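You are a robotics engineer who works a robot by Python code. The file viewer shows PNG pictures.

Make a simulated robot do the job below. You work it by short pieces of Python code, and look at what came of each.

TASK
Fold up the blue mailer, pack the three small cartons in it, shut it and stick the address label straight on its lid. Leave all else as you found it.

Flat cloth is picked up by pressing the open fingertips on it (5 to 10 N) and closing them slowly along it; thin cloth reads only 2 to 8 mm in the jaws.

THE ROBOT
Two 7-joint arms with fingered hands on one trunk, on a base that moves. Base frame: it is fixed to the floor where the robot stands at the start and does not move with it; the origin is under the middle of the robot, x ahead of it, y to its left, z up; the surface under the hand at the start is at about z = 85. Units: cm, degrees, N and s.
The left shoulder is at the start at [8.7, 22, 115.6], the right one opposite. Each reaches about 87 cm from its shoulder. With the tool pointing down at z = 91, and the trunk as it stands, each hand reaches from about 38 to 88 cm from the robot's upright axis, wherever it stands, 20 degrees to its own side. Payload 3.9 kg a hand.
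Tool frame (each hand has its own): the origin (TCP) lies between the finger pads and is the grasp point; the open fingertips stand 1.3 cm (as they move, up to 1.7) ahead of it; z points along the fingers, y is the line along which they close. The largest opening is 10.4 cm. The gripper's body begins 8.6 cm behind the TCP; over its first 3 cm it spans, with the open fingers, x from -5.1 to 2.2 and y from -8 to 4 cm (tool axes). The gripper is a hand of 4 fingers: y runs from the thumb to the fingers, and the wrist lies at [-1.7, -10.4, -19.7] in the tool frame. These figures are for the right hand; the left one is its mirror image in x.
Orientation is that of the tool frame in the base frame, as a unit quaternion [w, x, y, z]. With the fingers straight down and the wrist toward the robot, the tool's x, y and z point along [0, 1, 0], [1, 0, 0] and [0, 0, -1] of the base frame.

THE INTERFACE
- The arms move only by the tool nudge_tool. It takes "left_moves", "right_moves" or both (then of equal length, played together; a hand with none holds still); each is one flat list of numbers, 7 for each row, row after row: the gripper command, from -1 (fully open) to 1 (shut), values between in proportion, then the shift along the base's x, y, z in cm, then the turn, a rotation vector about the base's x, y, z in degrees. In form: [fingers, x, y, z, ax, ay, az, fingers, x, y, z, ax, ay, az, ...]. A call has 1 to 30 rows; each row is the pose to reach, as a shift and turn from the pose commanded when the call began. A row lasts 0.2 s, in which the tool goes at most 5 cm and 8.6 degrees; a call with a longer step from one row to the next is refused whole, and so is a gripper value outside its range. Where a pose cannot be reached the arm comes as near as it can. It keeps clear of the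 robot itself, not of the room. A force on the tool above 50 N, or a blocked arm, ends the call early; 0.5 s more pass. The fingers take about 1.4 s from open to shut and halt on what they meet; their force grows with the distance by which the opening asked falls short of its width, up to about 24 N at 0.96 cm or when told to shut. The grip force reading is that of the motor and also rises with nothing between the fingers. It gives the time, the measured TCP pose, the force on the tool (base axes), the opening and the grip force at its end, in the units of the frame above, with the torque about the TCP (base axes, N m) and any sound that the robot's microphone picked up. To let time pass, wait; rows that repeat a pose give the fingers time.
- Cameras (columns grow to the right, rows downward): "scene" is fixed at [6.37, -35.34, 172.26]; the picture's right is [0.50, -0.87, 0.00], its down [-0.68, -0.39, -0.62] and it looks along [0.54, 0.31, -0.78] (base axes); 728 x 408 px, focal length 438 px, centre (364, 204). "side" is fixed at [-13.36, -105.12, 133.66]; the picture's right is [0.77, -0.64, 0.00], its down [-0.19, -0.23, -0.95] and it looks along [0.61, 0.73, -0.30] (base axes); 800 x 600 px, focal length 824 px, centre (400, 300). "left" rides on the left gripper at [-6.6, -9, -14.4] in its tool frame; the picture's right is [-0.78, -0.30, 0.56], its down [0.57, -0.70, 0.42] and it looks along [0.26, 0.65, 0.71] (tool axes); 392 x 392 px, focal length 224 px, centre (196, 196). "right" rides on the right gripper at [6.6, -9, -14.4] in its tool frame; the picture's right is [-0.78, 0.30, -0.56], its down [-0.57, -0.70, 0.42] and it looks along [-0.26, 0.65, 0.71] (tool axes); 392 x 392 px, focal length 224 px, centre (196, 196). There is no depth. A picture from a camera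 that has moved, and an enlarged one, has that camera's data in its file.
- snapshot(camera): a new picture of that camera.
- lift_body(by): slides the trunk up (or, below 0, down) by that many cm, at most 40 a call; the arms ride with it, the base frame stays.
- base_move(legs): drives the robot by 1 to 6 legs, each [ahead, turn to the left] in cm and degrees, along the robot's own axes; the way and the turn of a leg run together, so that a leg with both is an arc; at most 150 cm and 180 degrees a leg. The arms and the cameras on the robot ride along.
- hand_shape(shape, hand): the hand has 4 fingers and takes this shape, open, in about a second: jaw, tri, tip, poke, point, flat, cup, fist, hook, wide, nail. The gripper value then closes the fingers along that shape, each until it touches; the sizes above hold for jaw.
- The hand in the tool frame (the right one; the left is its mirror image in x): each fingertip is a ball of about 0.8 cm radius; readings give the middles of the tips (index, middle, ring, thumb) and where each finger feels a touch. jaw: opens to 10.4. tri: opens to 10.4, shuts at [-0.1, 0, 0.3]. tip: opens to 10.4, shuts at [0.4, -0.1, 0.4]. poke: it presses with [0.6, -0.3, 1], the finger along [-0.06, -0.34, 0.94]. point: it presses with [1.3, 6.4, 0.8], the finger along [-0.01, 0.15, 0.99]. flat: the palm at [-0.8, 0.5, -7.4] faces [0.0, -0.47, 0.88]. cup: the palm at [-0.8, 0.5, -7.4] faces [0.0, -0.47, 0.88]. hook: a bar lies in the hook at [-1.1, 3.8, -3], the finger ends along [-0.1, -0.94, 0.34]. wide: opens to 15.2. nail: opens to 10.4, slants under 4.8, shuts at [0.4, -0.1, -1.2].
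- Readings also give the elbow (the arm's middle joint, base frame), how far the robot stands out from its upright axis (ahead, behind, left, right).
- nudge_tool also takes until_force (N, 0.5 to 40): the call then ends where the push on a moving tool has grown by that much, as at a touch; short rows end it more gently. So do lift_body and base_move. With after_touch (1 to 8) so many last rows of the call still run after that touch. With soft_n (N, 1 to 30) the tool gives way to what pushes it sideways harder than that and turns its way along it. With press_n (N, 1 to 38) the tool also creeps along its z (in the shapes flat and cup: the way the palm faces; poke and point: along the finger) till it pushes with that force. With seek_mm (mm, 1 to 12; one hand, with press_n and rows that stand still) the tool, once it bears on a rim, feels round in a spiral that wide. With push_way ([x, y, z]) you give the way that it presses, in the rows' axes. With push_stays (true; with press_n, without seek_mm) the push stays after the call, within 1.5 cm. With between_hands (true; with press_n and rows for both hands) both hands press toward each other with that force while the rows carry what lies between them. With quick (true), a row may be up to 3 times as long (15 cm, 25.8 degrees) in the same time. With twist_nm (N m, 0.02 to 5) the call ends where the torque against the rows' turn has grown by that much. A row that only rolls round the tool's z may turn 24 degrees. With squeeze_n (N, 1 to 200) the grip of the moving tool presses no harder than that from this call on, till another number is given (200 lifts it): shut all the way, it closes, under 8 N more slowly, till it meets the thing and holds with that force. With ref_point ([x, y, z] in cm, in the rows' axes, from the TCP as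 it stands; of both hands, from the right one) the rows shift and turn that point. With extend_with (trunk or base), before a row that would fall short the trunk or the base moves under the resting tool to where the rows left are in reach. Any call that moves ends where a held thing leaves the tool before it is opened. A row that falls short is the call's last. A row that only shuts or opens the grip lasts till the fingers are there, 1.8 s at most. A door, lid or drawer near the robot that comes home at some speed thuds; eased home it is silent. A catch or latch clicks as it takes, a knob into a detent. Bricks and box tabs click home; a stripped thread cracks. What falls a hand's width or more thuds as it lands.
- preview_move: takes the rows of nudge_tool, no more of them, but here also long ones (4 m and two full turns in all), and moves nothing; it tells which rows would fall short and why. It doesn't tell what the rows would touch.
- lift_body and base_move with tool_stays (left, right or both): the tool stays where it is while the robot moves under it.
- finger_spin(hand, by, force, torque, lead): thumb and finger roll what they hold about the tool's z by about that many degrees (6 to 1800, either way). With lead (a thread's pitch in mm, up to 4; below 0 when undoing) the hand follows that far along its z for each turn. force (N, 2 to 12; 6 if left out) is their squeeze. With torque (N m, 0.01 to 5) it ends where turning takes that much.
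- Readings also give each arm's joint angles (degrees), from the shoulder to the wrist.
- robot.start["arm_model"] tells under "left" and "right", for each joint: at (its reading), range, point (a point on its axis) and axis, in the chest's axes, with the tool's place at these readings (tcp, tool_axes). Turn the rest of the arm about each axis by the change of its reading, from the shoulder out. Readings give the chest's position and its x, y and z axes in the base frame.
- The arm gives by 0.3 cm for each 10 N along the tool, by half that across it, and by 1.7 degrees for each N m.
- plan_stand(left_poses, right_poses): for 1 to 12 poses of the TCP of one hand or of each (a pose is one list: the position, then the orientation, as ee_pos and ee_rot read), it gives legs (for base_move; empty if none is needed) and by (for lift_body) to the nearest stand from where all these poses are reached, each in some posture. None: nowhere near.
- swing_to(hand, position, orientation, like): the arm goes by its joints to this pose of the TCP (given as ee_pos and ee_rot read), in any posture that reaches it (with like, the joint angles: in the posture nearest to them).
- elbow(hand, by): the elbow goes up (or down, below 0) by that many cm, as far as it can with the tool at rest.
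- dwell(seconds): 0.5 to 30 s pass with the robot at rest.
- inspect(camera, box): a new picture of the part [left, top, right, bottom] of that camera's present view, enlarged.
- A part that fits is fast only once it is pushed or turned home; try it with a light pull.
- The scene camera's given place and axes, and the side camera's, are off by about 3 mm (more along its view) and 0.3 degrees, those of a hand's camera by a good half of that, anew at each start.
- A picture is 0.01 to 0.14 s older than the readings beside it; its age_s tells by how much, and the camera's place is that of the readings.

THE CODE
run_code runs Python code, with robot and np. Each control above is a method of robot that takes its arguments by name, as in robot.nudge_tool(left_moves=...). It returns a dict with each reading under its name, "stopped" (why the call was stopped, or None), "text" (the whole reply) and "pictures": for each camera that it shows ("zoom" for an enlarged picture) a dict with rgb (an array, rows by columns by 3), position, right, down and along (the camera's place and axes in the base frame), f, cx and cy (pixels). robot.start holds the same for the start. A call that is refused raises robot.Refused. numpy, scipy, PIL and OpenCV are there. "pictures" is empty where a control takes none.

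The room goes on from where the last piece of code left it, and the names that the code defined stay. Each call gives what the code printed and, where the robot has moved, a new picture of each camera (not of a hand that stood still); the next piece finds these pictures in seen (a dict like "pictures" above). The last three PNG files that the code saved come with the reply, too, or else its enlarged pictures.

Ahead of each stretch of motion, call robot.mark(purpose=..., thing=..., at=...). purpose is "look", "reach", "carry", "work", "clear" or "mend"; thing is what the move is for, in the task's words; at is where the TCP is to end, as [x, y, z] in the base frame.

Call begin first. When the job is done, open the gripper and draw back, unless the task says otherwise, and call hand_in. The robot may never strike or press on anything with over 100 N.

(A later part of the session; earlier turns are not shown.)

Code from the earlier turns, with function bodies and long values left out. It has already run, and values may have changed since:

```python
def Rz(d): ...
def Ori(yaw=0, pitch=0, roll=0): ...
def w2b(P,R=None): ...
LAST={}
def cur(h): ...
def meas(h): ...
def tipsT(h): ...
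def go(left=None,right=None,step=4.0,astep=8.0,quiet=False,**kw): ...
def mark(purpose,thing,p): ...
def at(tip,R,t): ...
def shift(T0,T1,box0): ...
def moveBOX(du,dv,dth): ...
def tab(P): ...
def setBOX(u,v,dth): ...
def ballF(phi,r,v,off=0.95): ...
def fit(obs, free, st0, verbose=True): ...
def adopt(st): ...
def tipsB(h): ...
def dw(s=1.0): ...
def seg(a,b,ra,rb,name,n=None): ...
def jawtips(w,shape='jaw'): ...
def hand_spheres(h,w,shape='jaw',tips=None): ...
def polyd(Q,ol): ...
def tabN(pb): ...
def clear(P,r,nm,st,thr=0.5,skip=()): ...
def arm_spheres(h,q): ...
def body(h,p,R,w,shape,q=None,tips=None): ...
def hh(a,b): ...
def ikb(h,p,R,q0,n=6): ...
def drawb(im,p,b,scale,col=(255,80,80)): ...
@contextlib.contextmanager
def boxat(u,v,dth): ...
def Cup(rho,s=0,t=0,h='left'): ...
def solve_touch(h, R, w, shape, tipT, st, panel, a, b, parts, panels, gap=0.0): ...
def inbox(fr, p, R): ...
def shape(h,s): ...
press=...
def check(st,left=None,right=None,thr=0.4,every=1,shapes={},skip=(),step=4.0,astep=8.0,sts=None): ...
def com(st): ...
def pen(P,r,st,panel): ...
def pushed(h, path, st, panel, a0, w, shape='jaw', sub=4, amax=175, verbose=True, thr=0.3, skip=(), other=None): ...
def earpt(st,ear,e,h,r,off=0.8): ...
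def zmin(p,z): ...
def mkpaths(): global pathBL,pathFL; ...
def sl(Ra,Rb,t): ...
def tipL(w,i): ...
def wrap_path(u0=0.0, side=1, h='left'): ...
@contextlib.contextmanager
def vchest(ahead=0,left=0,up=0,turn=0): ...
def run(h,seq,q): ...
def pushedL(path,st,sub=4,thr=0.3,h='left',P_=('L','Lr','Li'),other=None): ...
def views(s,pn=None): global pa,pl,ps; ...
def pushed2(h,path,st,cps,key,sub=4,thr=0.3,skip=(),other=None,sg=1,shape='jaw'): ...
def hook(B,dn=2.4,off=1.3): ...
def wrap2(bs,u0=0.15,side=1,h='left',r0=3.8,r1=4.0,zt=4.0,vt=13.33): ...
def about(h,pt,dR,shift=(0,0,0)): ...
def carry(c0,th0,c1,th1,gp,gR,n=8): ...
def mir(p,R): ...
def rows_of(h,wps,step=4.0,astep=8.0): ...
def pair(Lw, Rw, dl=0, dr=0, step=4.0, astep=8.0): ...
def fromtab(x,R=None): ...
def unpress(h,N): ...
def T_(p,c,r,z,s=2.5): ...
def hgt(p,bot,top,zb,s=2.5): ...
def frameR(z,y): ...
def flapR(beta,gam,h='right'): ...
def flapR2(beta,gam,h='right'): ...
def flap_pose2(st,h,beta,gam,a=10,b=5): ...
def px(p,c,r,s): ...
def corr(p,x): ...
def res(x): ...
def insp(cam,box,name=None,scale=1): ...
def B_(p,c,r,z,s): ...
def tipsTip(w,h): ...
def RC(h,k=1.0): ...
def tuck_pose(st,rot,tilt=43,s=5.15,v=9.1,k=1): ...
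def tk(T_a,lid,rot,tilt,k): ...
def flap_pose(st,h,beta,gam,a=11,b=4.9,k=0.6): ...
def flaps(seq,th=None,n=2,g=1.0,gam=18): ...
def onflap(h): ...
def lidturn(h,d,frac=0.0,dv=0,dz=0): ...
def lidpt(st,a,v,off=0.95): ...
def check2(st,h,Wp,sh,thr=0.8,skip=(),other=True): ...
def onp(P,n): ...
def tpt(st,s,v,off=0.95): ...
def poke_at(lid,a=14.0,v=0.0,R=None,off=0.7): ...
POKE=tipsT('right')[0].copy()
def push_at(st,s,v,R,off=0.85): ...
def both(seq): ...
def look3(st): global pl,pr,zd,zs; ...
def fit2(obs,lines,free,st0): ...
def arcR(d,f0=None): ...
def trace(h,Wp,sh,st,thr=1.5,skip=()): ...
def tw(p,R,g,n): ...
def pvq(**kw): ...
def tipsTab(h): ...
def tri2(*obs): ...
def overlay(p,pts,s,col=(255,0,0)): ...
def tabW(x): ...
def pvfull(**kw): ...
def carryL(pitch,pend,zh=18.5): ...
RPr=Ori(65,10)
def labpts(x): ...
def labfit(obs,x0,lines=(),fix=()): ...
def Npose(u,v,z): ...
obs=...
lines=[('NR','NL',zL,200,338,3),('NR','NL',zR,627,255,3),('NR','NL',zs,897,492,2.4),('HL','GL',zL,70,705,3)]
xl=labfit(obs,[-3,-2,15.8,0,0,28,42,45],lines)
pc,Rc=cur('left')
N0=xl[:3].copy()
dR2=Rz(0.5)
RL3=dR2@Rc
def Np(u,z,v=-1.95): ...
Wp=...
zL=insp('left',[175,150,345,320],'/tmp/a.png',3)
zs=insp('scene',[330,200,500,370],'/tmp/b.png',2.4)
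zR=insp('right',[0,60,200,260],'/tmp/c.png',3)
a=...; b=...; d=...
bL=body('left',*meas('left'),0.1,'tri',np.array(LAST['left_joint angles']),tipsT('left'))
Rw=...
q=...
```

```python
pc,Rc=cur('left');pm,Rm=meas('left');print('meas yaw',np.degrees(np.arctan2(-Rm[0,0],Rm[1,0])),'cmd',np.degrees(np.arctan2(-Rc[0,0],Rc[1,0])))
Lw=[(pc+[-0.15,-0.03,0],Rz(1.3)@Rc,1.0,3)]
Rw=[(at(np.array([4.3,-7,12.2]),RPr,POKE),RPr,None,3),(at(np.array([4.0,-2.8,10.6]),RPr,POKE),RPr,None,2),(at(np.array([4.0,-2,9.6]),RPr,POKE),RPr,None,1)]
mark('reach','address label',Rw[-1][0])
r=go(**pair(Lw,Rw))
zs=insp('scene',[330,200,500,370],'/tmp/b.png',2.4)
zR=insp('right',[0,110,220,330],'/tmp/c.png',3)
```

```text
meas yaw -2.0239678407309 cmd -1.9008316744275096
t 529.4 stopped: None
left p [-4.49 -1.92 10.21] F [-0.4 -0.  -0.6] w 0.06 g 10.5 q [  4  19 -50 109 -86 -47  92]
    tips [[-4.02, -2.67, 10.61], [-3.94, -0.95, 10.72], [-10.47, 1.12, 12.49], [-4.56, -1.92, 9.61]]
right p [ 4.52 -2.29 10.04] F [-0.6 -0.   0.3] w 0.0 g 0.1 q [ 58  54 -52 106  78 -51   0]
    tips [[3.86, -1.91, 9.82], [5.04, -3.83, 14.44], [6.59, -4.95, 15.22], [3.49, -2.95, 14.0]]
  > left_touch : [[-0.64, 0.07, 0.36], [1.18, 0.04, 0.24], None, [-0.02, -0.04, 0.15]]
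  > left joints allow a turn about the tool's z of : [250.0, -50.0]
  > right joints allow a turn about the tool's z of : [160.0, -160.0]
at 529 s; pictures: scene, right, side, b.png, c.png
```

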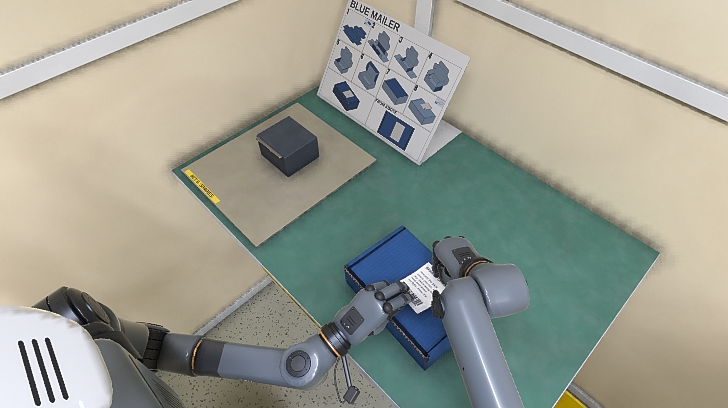

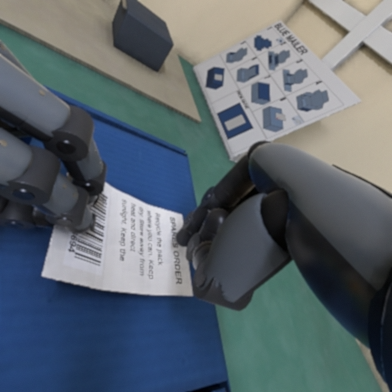

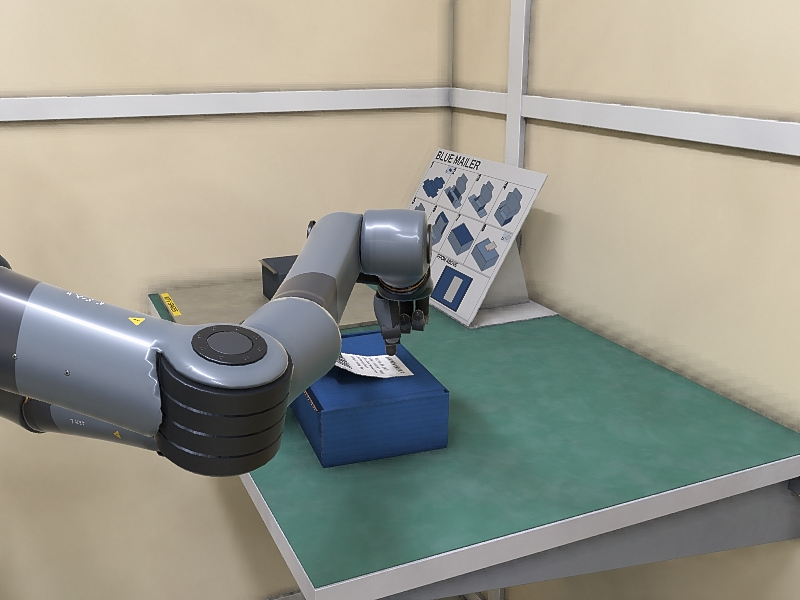

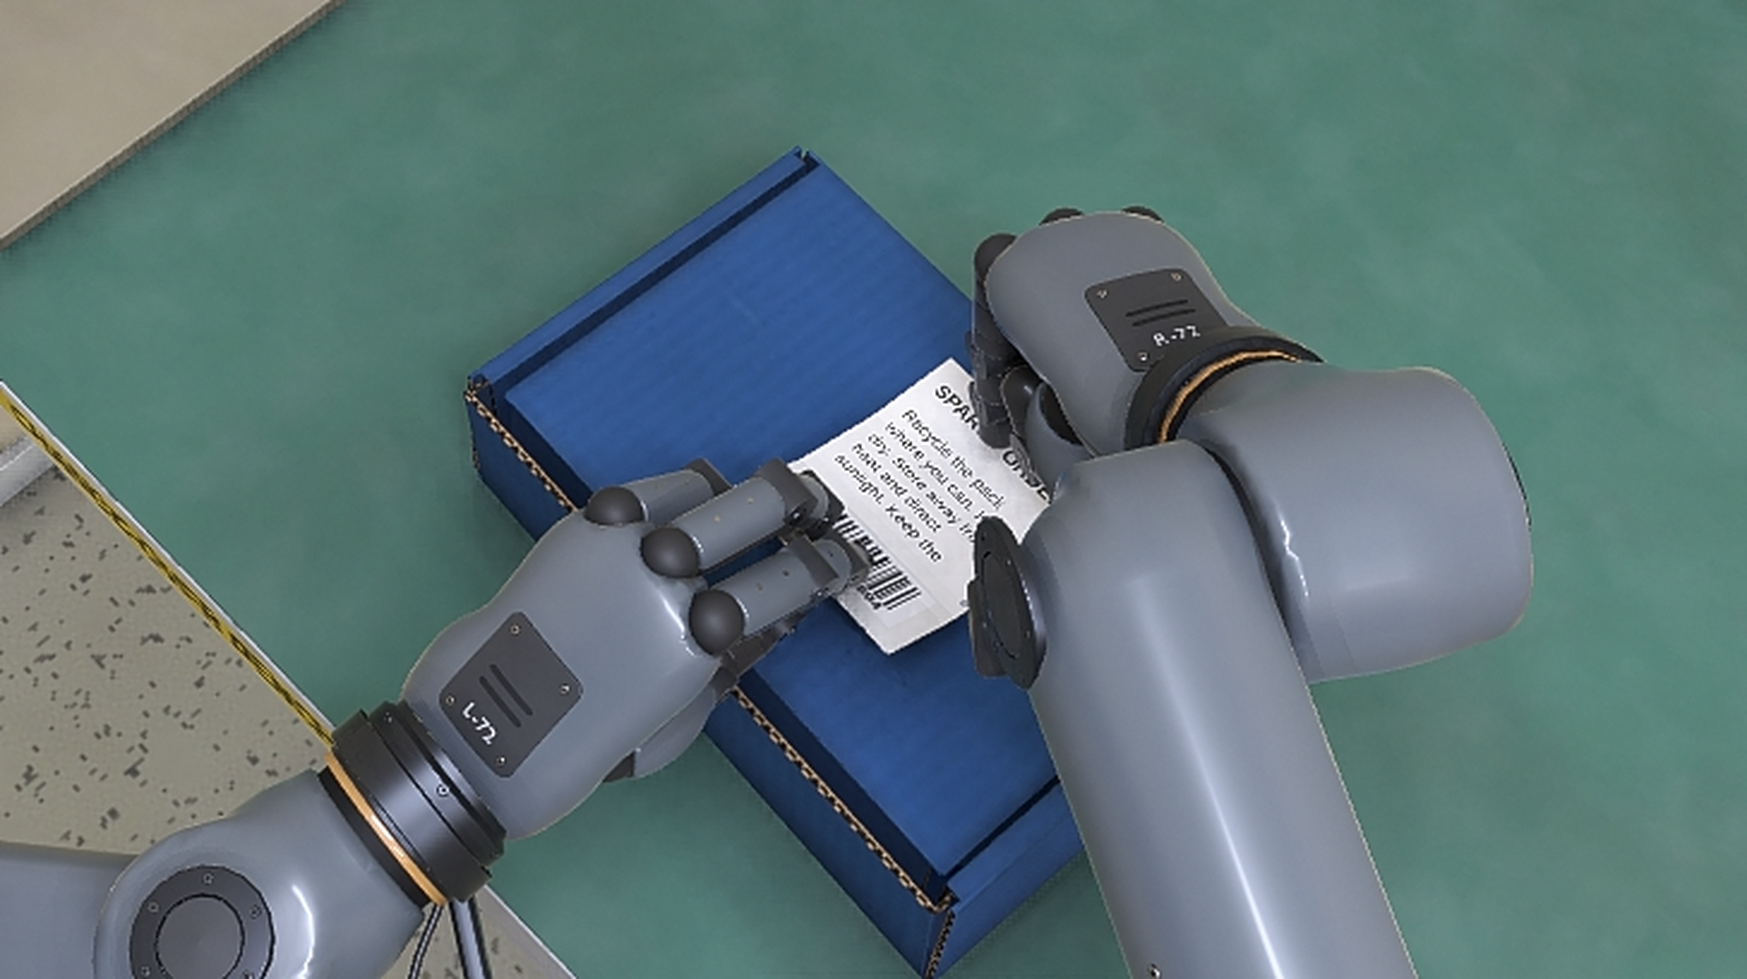

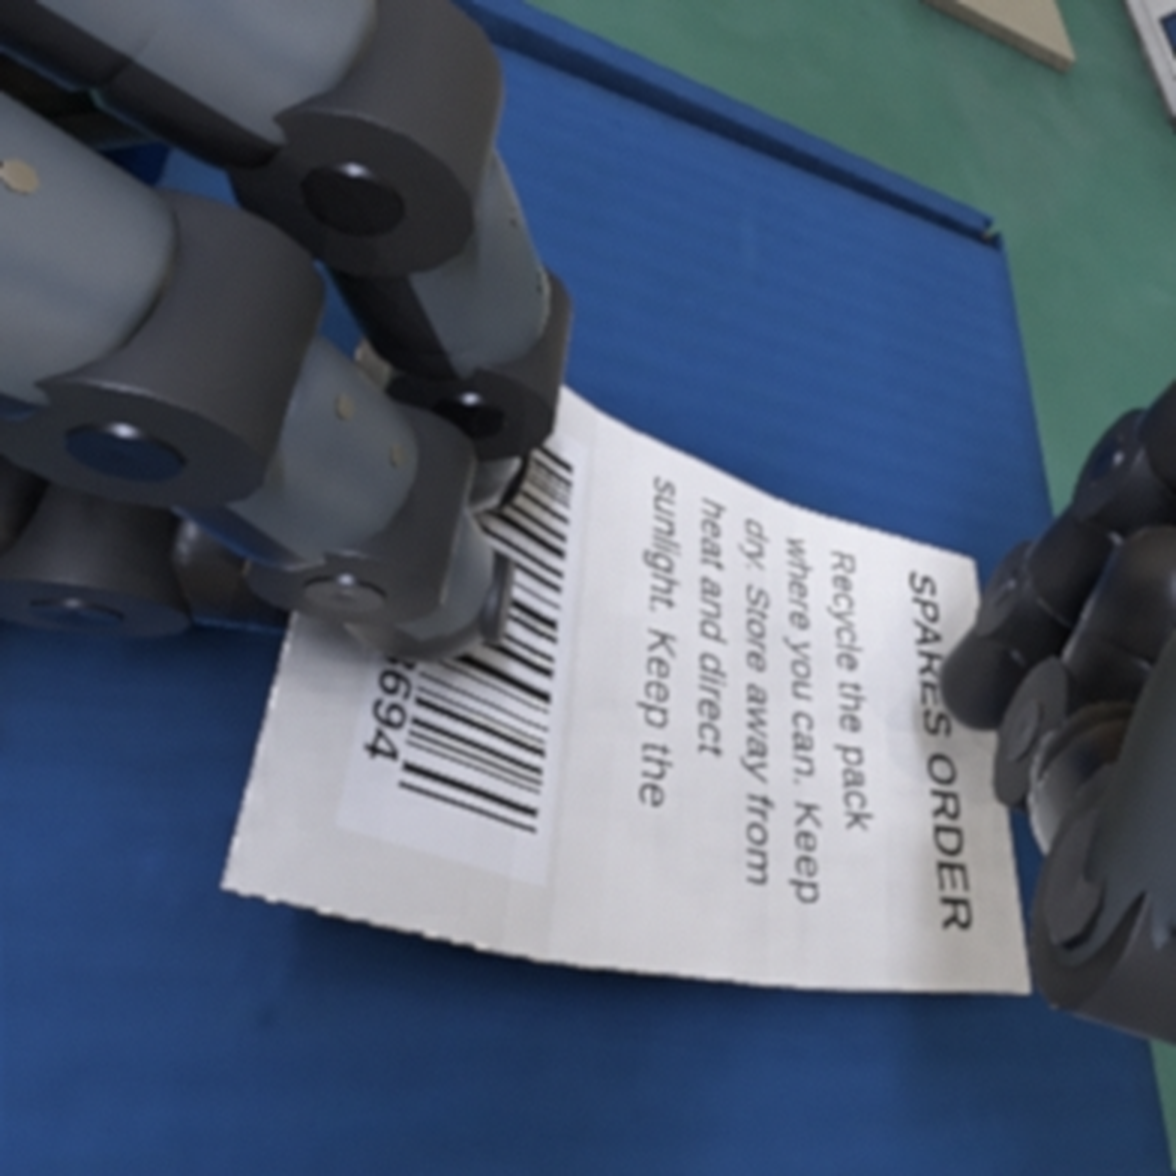

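```python
def edge(p,s,A_,B2,z=7.55):
    a,b=B_(p,*A_,z,s),B_(p,*B2,z,s);d=a-b;return a.round(2)[:2].tolist(),b.round(2)[:2].tolist(),float(np.degrees(np.arctan2(-d[0],d[1])).round(2)),float(np.linalg.norm(d).round(2))
e1=edge(zR,3,(976,559),(1031,993));e2=edge(zR,3,(1001,240),(1173,1170));print(e1,e2)
print(np.round(w2b(tri2((zs,950,358,2.4),(zR,976,559,3))[0]),2),np.round(w2b(tri2((zs,887,655,2.4),(zR,221,887,3))[0]),2))
if abs(e1[2]-e2[2])<1.2:
    p,R=cur('right')
    mark('work','address label',p-[0,0,1.5])
    r=go(right=[(p-[0,0,1.0],R,None,2),(p-[0,0,2.2],R,None,6)],until_force=2.5)
    print(tipsB('right')[0].round(2))
    r=press('right',6,n=5,dz=0.1,push_way=[0,0,-1])
    zs=insp('scene',[330,200,500,370],'/tmp/b.png',2.4)
    zR=insp('right',[0,110,220,330],'/tmp/c.png',3)
```

```text
([5.81, 1.94], [5.74, -5.72], -0.52, 7.66) ([7.91, 11.61], [7.96, -8.18], 0.13, 19.79)
[5.84 1.93 7.55] [-5.07 -5.79 10.69]
ended early/short in chunk 0
t 531.2 stopped: stopped in row 6 (right hand): the force on the tool changed by as much as was asked; the commanded pose now lies on the row's line, as far along as the tool got
left p [-4.49 -1.9  10.22] F [-0.3  0.1  0.4] w 0.06 g 9.9 q [  4  20 -50 109 -86 -47  92]
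    tips [[-4.02, -2.65, 10.62], [-3.94, -0.93, 10.73], [-10.48, 1.14, 12.5], [-4.56, -1.9, 9.62]]
right p [ 4.6  -2.29  8.69] F [-0.3  0.8  0.9] w 0.0 g 0.1 q [ 56  53 -53 105  77 -49  -1]
    tips [[3.93, -2.02, 8.41], [5.11, -3.83, 13.09], [6.66, -4.95, 13.87], [3.57, -2.96, 12.65]]
  > left_touch : [[-0.71, 0.1, 0.25], [1.08, -0.01, 0.28], None, [-0.07, 0.06, 0.24]]
  > right_touch : [[1.11, 0.11, 1.23], None, None, None]
  > right joints allow a turn about the tool's z of : [160.0, -160.0]
  > stopped in row 6 (right hand) : the force on the tool changed by as much as was asked; the commanded pose now lies on the row's line, as far along as the tool got
[ 3.93 -2.02  8.41]
t 532.6 stopped: None
left p [-4.49 -1.9  10.23] F [0.9 0.2 0.6] w 0.06 g 9.9 q [  4  19 -50 109 -86 -47  92]
    tips [[-4.02, -2.65, 10.63], [-3.94, -0.93, 10.74], [-10.48, 1.14, 12.51], [-4.56, -1.9, 9.63]]
right p [ 4.62 -2.23  8.67] F [0.5 0.6 6.1] w 0.0 g 0.1 q [ 56  53 -53 105  77 -49  -1]
    tips [[3.95, -1.96, 8.39], [5.11, -3.8, 13.07], [6.66, -4.92, 13.85], [3.57, -2.92, 12.62]]
  > left_mean force : [1.24, -0.14, -0.45]
  > left_touch : [[-0.7, 0.09, 0.31], [1.13, 0.01, 0.31], None, [-0.03, 0.06, 0.22]]
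  > right_mean force : [-0.15, -0.01, 6.04]
  > right_still pressing with : 6
  > right_touch : [[1.0, 0.05, 1.07], None, None, None]
  > right joints allow a turn about the tool's z of : [160.0, -160.0]
at 533 s; pictures: scene, right, side, b.png, c.png
```

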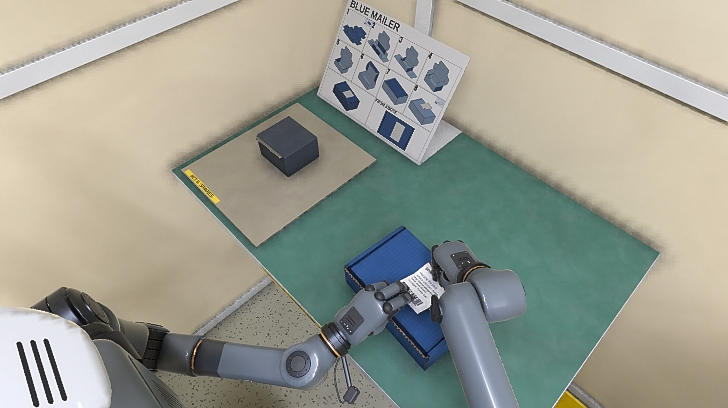

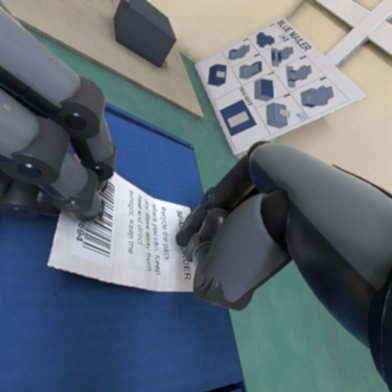

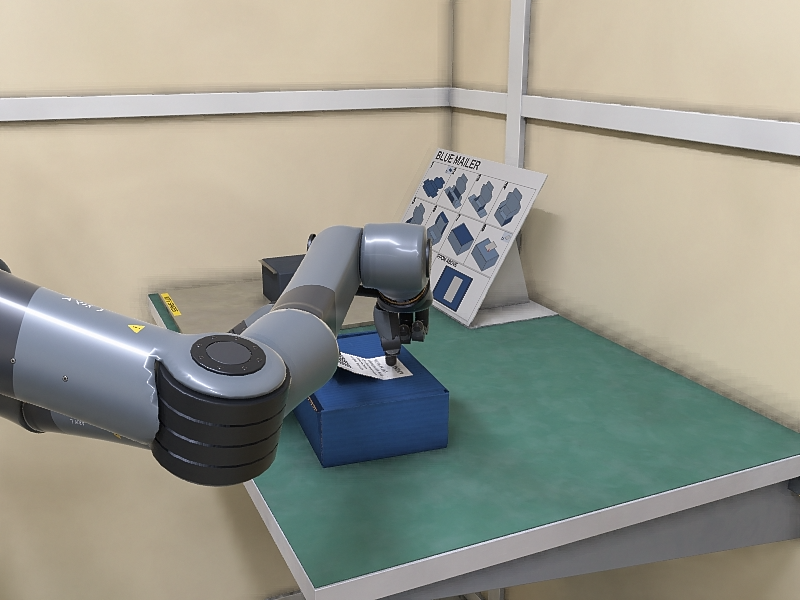

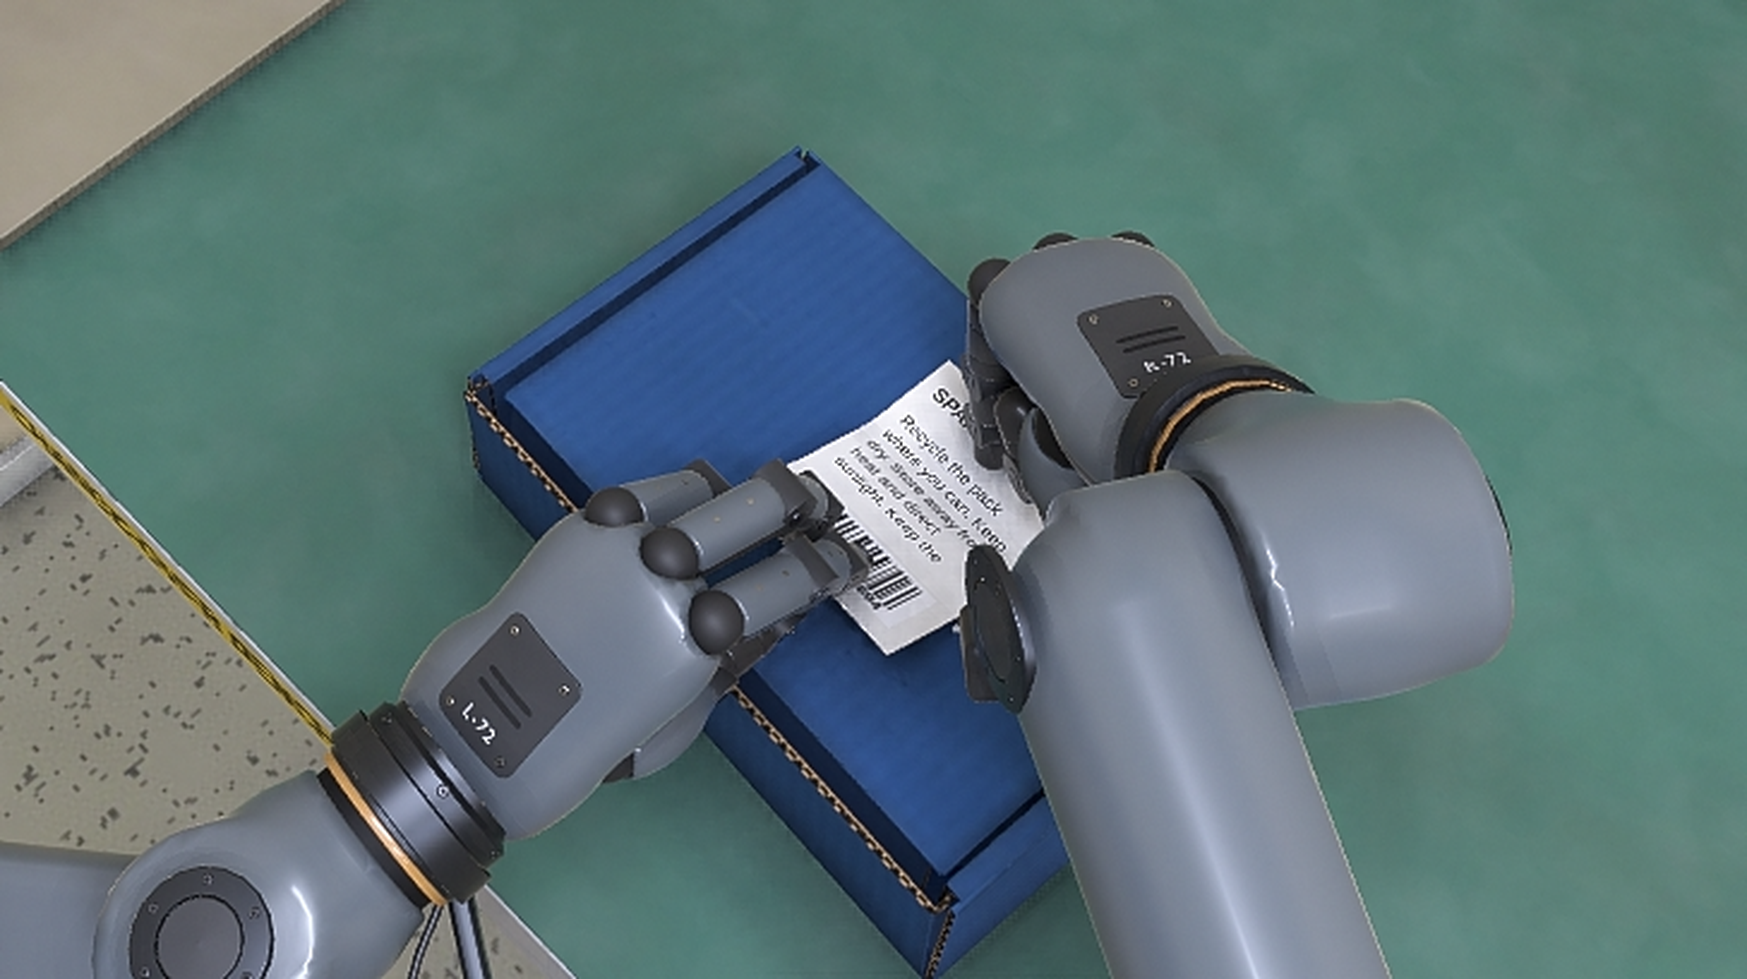

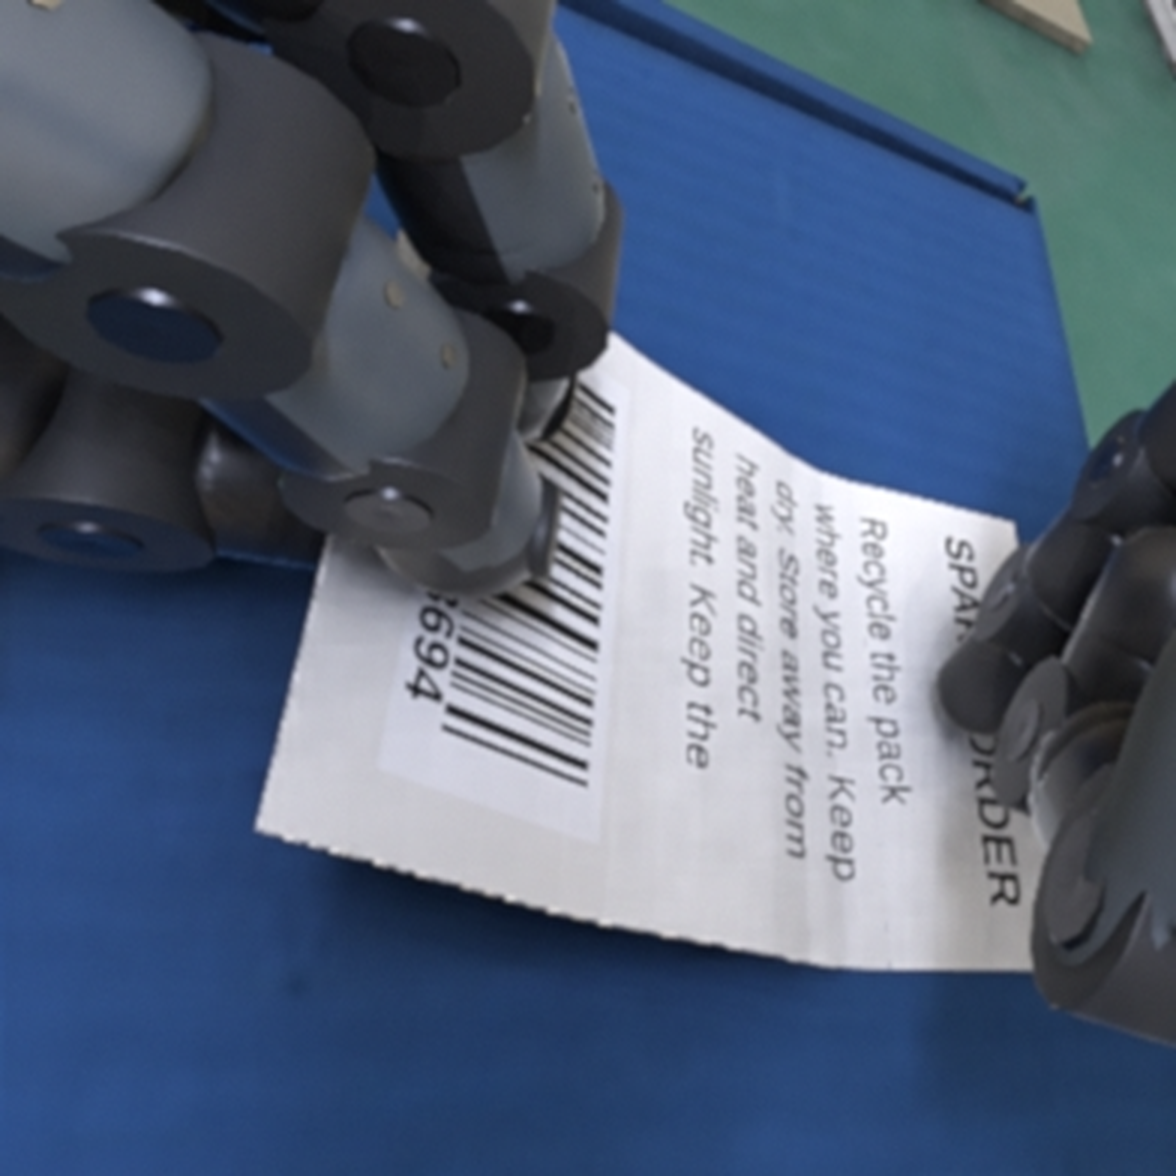

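```python
pc,Rc=cur('left')
Lw=[(pc+[0.0,0,0.15],Rc,0.85,2),(pc+[-0.2,0,0.4],Rc,0.7,2),(pc+[-1.5,0,0.6],Rc,0.68,2),(pc+[-3.2,0,1.0],Rc,0.68,2),(pc+[-5.0,0.8,2.6],Rc,0.6,2)]
print(pvq(left=Lw))
mark('clear','address label',Lw[-1][0])
r=go(left=Lw)
zs=insp('scene',[330,200,500,370],'/tmp/b.png',2.4)
zR=insp('right',[0,110,220,330],'/tmp/c.png',3)
zD=insp('side',[300,300,460,420],'/tmp/a.png',2)
```

```text
(10, 'every row is in reach')
t 535.7 stopped: None
left p [-9.46 -1.14 12.91] F [ 0.6  0.2 -0.5] w 2.16 g 0.1 q [ -2  22 -52 120 -86 -48  86]
    tips [[-8.41, -2.01, 14.31], [-8.43, -0.07, 14.46], [-14.61, 1.9, 14.54], [-9.91, -1.01, 11.09]]
right p [ 4.54 -2.17  8.39] F [ 0.2 -0.2  6.4] w 0.0 g 0.1 q [ 56  53 -53 105  77 -49  -1]
    tips [[3.68, -2.67, 8.32], [5.05, -3.71, 12.79], [6.6, -4.84, 13.58], [3.5, -2.84, 12.35]]
  > right_still pressing with : 6
  > right_touch : [[0.96, -0.68, 0.76], None, None, None]
  > left joints allow a turn about the tool's z of : [100.0, -60.0]
at 536 s; pictures: scene, left, side, b.png, c.png, a.png
```

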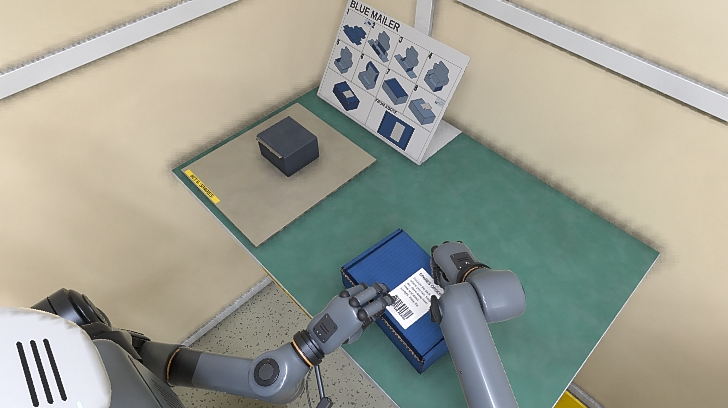

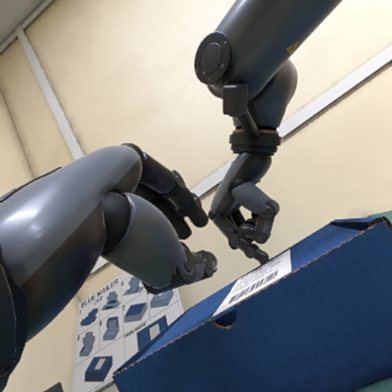

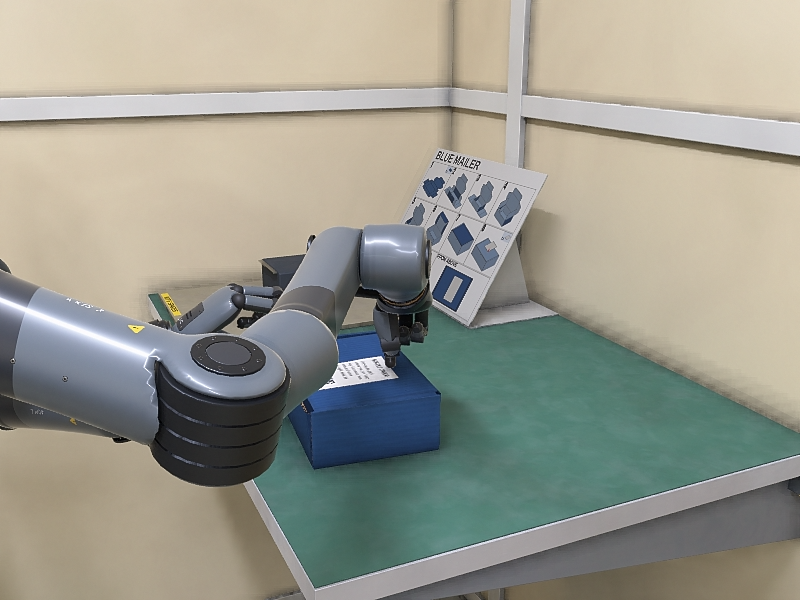

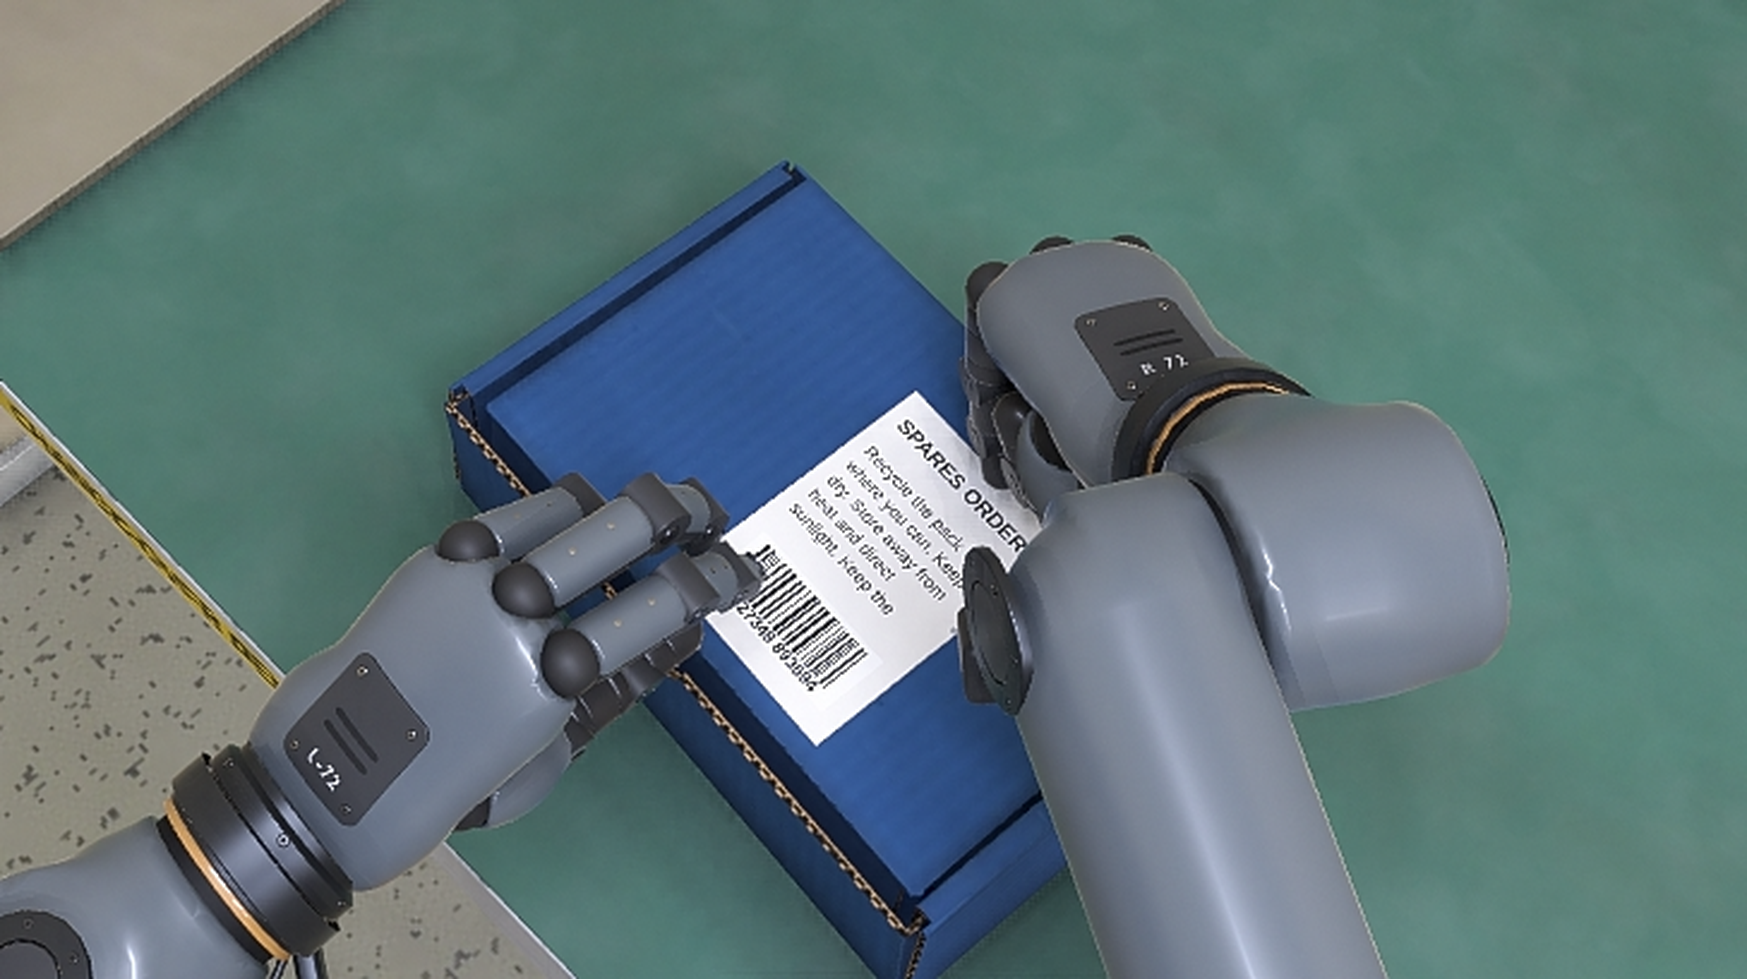

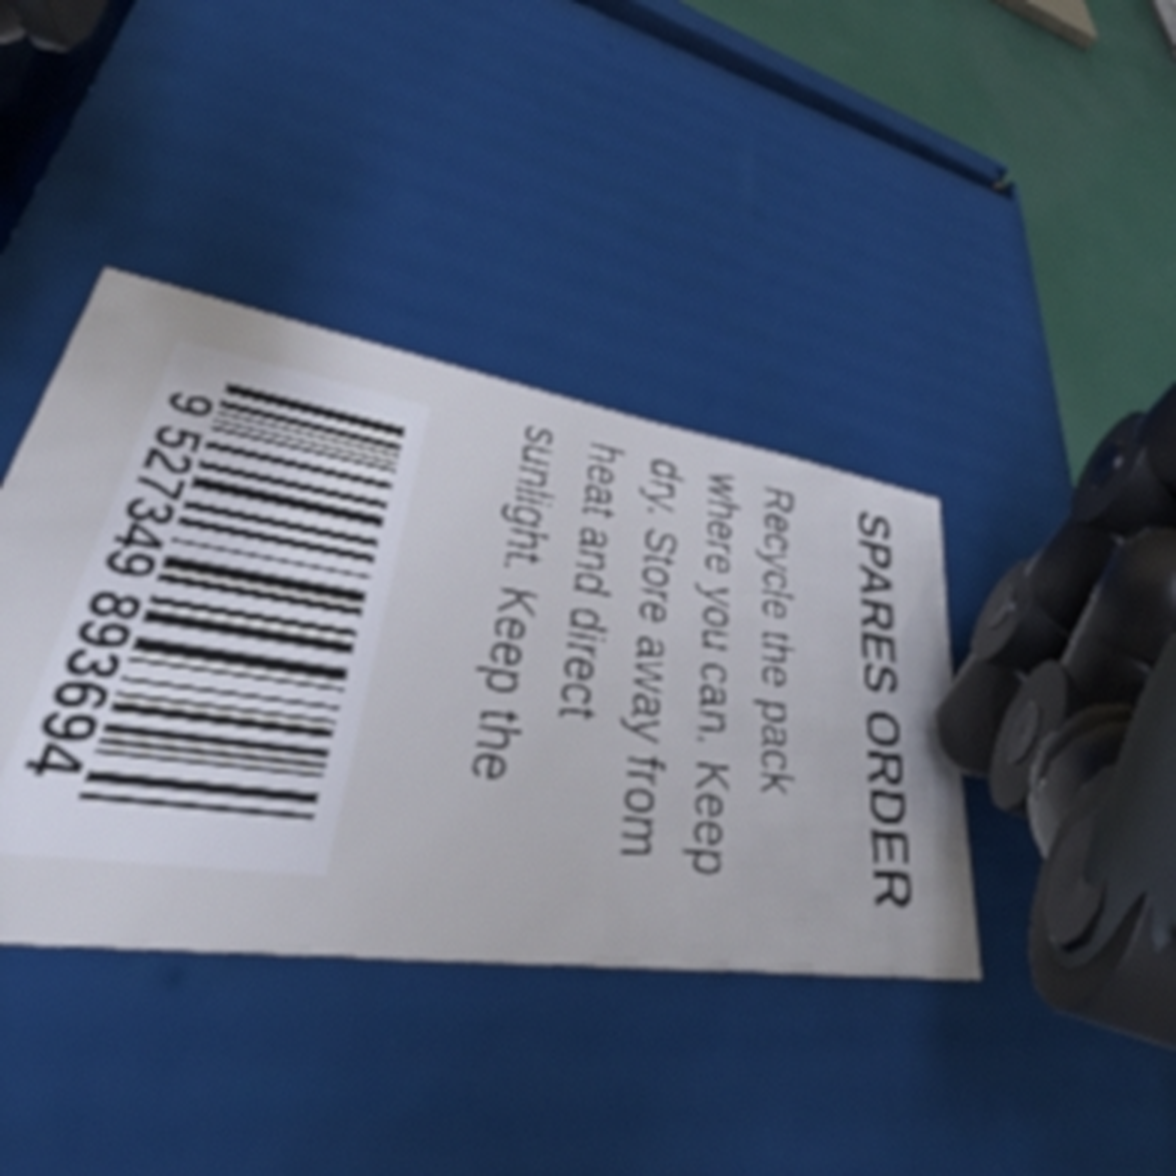

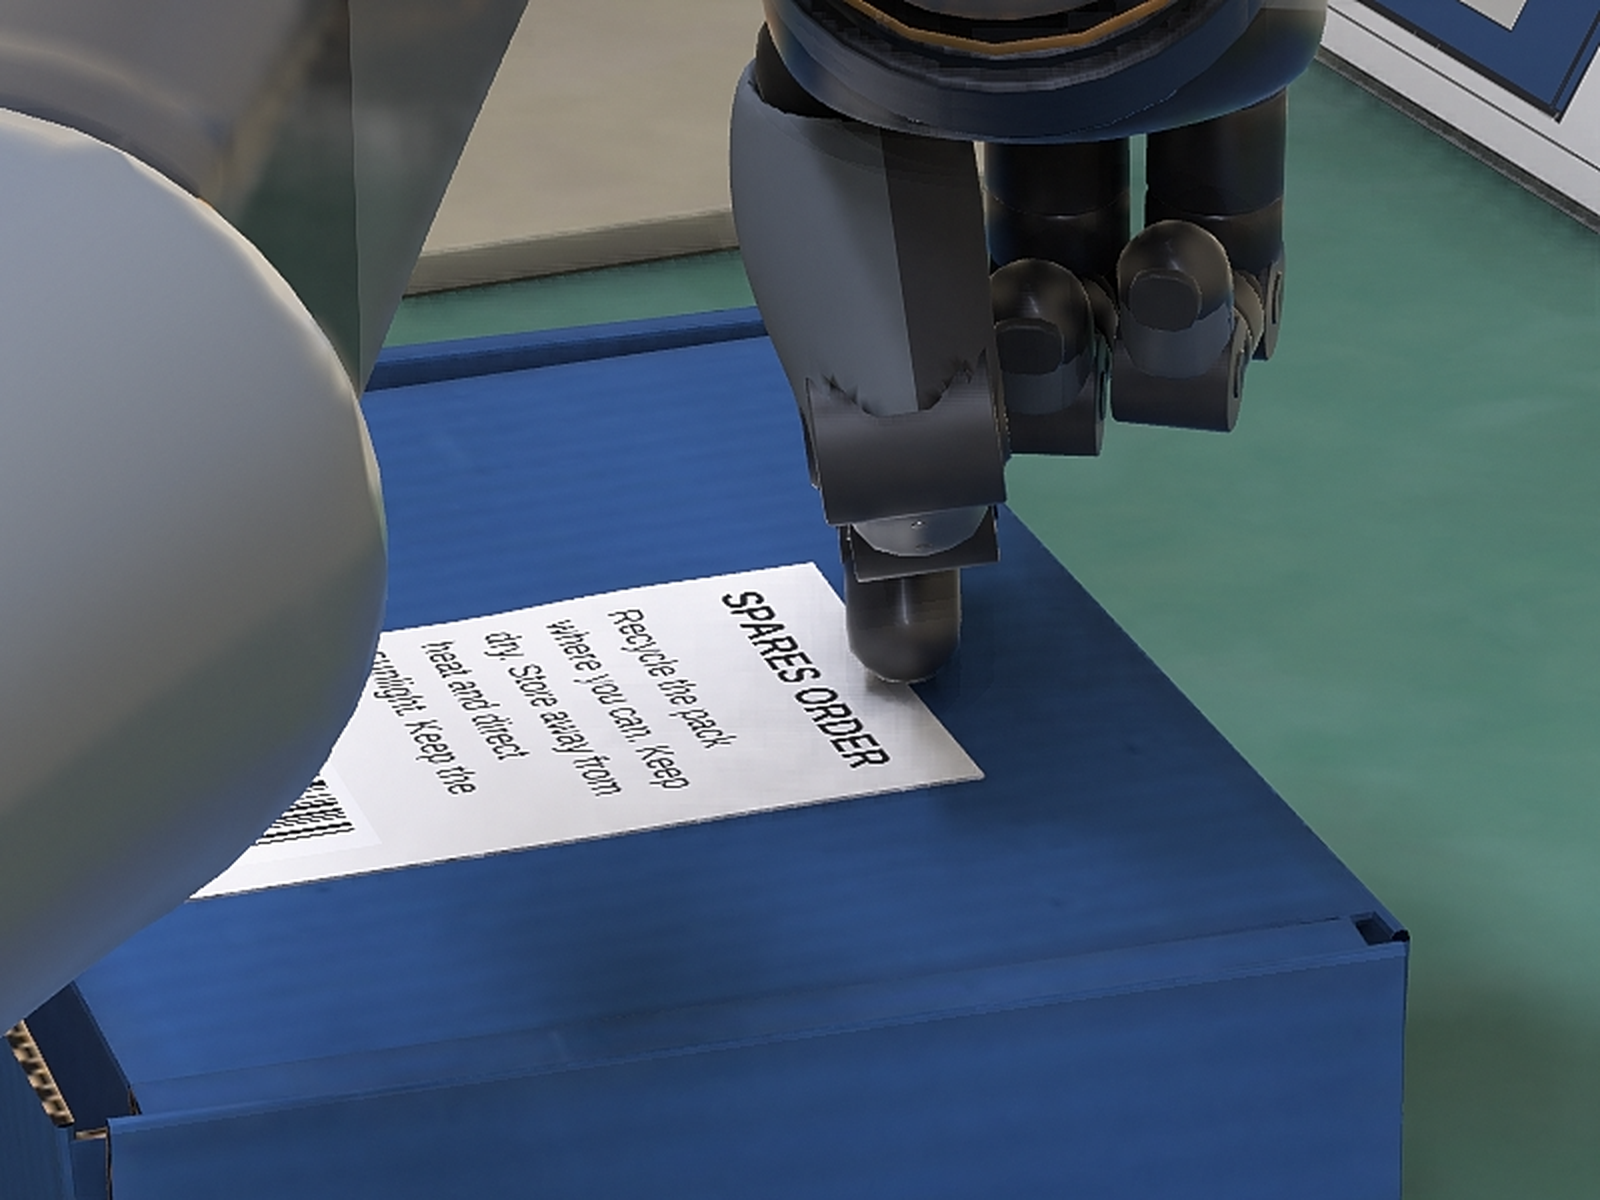

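```python
old=dict(wLB=(799,148),wLF=(478,375),wRF=(958,903),lLF=(507,398),lRF=(940,878),lLB=(820,163))
new=dict(wLB=(783,161),wLF=(458,382),wRF=(930,922),lLF=(487,408),lRF=(912,899),lLB=(803,178))
A_=np.array([B_(zs,*old[k],7.4,2.4)[:2] for k in old]);B2=np.array([B_(zs,*new[k],7.4,2.4)[:2] for k in old])
print((B2-A_).round(2))
def rigid(A_,B2):
    a,b=A_-A_.mean(0),B2-B2.mean(0);th=np.degrees(np.arctan2((a[:,0]*b[:,1]-a[:,1]*b[:,0]).sum(),(a*b).sum()));t=B2.mean(0)-Rz(th)[:2,:2]@A_.mean(0);return t,th
t,th=rigid(A_,B2);print(t,th)
moveBOX(t[0],t[1],th)
def lidz(u): return 7.55+(u-5.8)*0.03
def onlid(p,c,r_,s):
    x=B_(p,c,r_,7.4,s)
    for _ in range(3): x=B_(p,c,r_,lidz(x[0]),s)
    return x
for nm,p,c,r_,s in(('FL',zs,916,391,2.4),('NR',zs,817,746,2.4),('FL',zR,939,498,3),('FR',zR,982,980,3),('NL',zR,105,267,3),('R edge',zR,0,942,3),('N edge',zR,0,492,3),('hinge',zR,1014,186,3),('hinge',zR,1071,480,3),('lidfront',zR,8,245,3),('lidfront',zR,108,0,3),('FL',zD,812,562,2),('FR',zD,985,777,2),('Redge',zD,188,899,2),('RB',zD,1409,937,2),('RF',zD,110,1120,2)):
    print(nm,onlid(p,c,r_,s).round(2))
print(tipsB('right')[0].round(2))
```

```text
[[-0.89 -0.06]
 [-0.74  0.23]
 [-1.1   0.13]
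 [-0.81  0.13]
 [-1.15  0.08]
 [-0.98 -0.1 ]]
[-0.99465866  0.03907949] -0.714467753414675
FL [4.93 1.75 7.52]
NR [-6.64 -5.82  7.18]
FL [4.84 1.97 7.52]
FR [ 4.69 -5.85  7.52]
NL [-6.73  1.97  7.17]
R edge [-5.46 -5.73  7.21]
N edge [-6.75 -1.32  7.17]
hinge [ 7.89 11.73  7.61]
hinge [7.92 3.29 7.61]
lidfront [-7.62  1.9   7.15]
lidfront [-7.9   6.57  7.14]
FL [4.95 1.72 7.52]
FR [ 4.83 -6.14  7.52]
Redge [-5.6  -6.1   7.21]
RB [  8.11 -12.69   7.62]
RF [ -7.89 -11.92   7.14]
[ 4.71 -2.65  8.32]
at 536 s; pictures: none, as the robot has not moved
```

```python
pc,Rc=cur('left');RPs=Ori(65,26)
Lw=[(np.array([-9.5,3,16.0]),Ori(0,66),0.3,2),(np.array([-10,12,19.5]),Ori(0,66),-0.4,3),(np.array([-10,22,21.0]),Ori(0,66),-1.0,3),(np.array([-10,25,21.0]),Ori(0,66),-1.0,2)]
pr_,Rr_=cur('right')
Rw=[(pr_+[0,0,1.4],Rr_,None,2),(at(np.array([3.6,-2.1,9.9]),Ori(65,18),POKE),Ori(65,18),None,2),(at(np.array([2.9,-1.95,9.5]),RPs,POKE),RPs,None,2)]
kw=pair(Lw,Rw,dr=2);print(pvq(**kw))
mark('reach','address label',Rw[-1][0])
r=go(**kw)
zs=insp('scene',[330,200,500,370],'/tmp/b.png',2.4)
zR=insp('right',[0,130,240,370],'/tmp/c.png',3)
```

```text
(10, 'every row is in reach')
t 538.3 stopped: None
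left p [-9.96 25.17 21.09] F [0.4 0.5 0.1] w 9.66 g 0.0 q [-29  42   3 136 -66 -13 104]
    tips [[-7.32, 24.03, 26.37], [-7.11, 26.32, 26.47], [-15.13, 28.22, 22.62], [-12.29, 25.18, 15.58]]
right p [ 3.53 -2.24  9.53] F [ 0.4 -0.3  0.4] w 0.0 g 0.0 q [ 44  58 -47 116  71 -32   0]
    tips [[3.01, -1.9, 9.28], [3.55, -4.85, 13.43], [5.01, -6.16, 14.08], [2.14, -3.83, 12.89]]
  > left joints allow a turn about the tool's z of : [250.0, -100.0]
  > right joints allow a turn about the tool's z of : [120.0, -180.0]
at 541 s; pictures: scene, right, left, side, b.png, c.png
```

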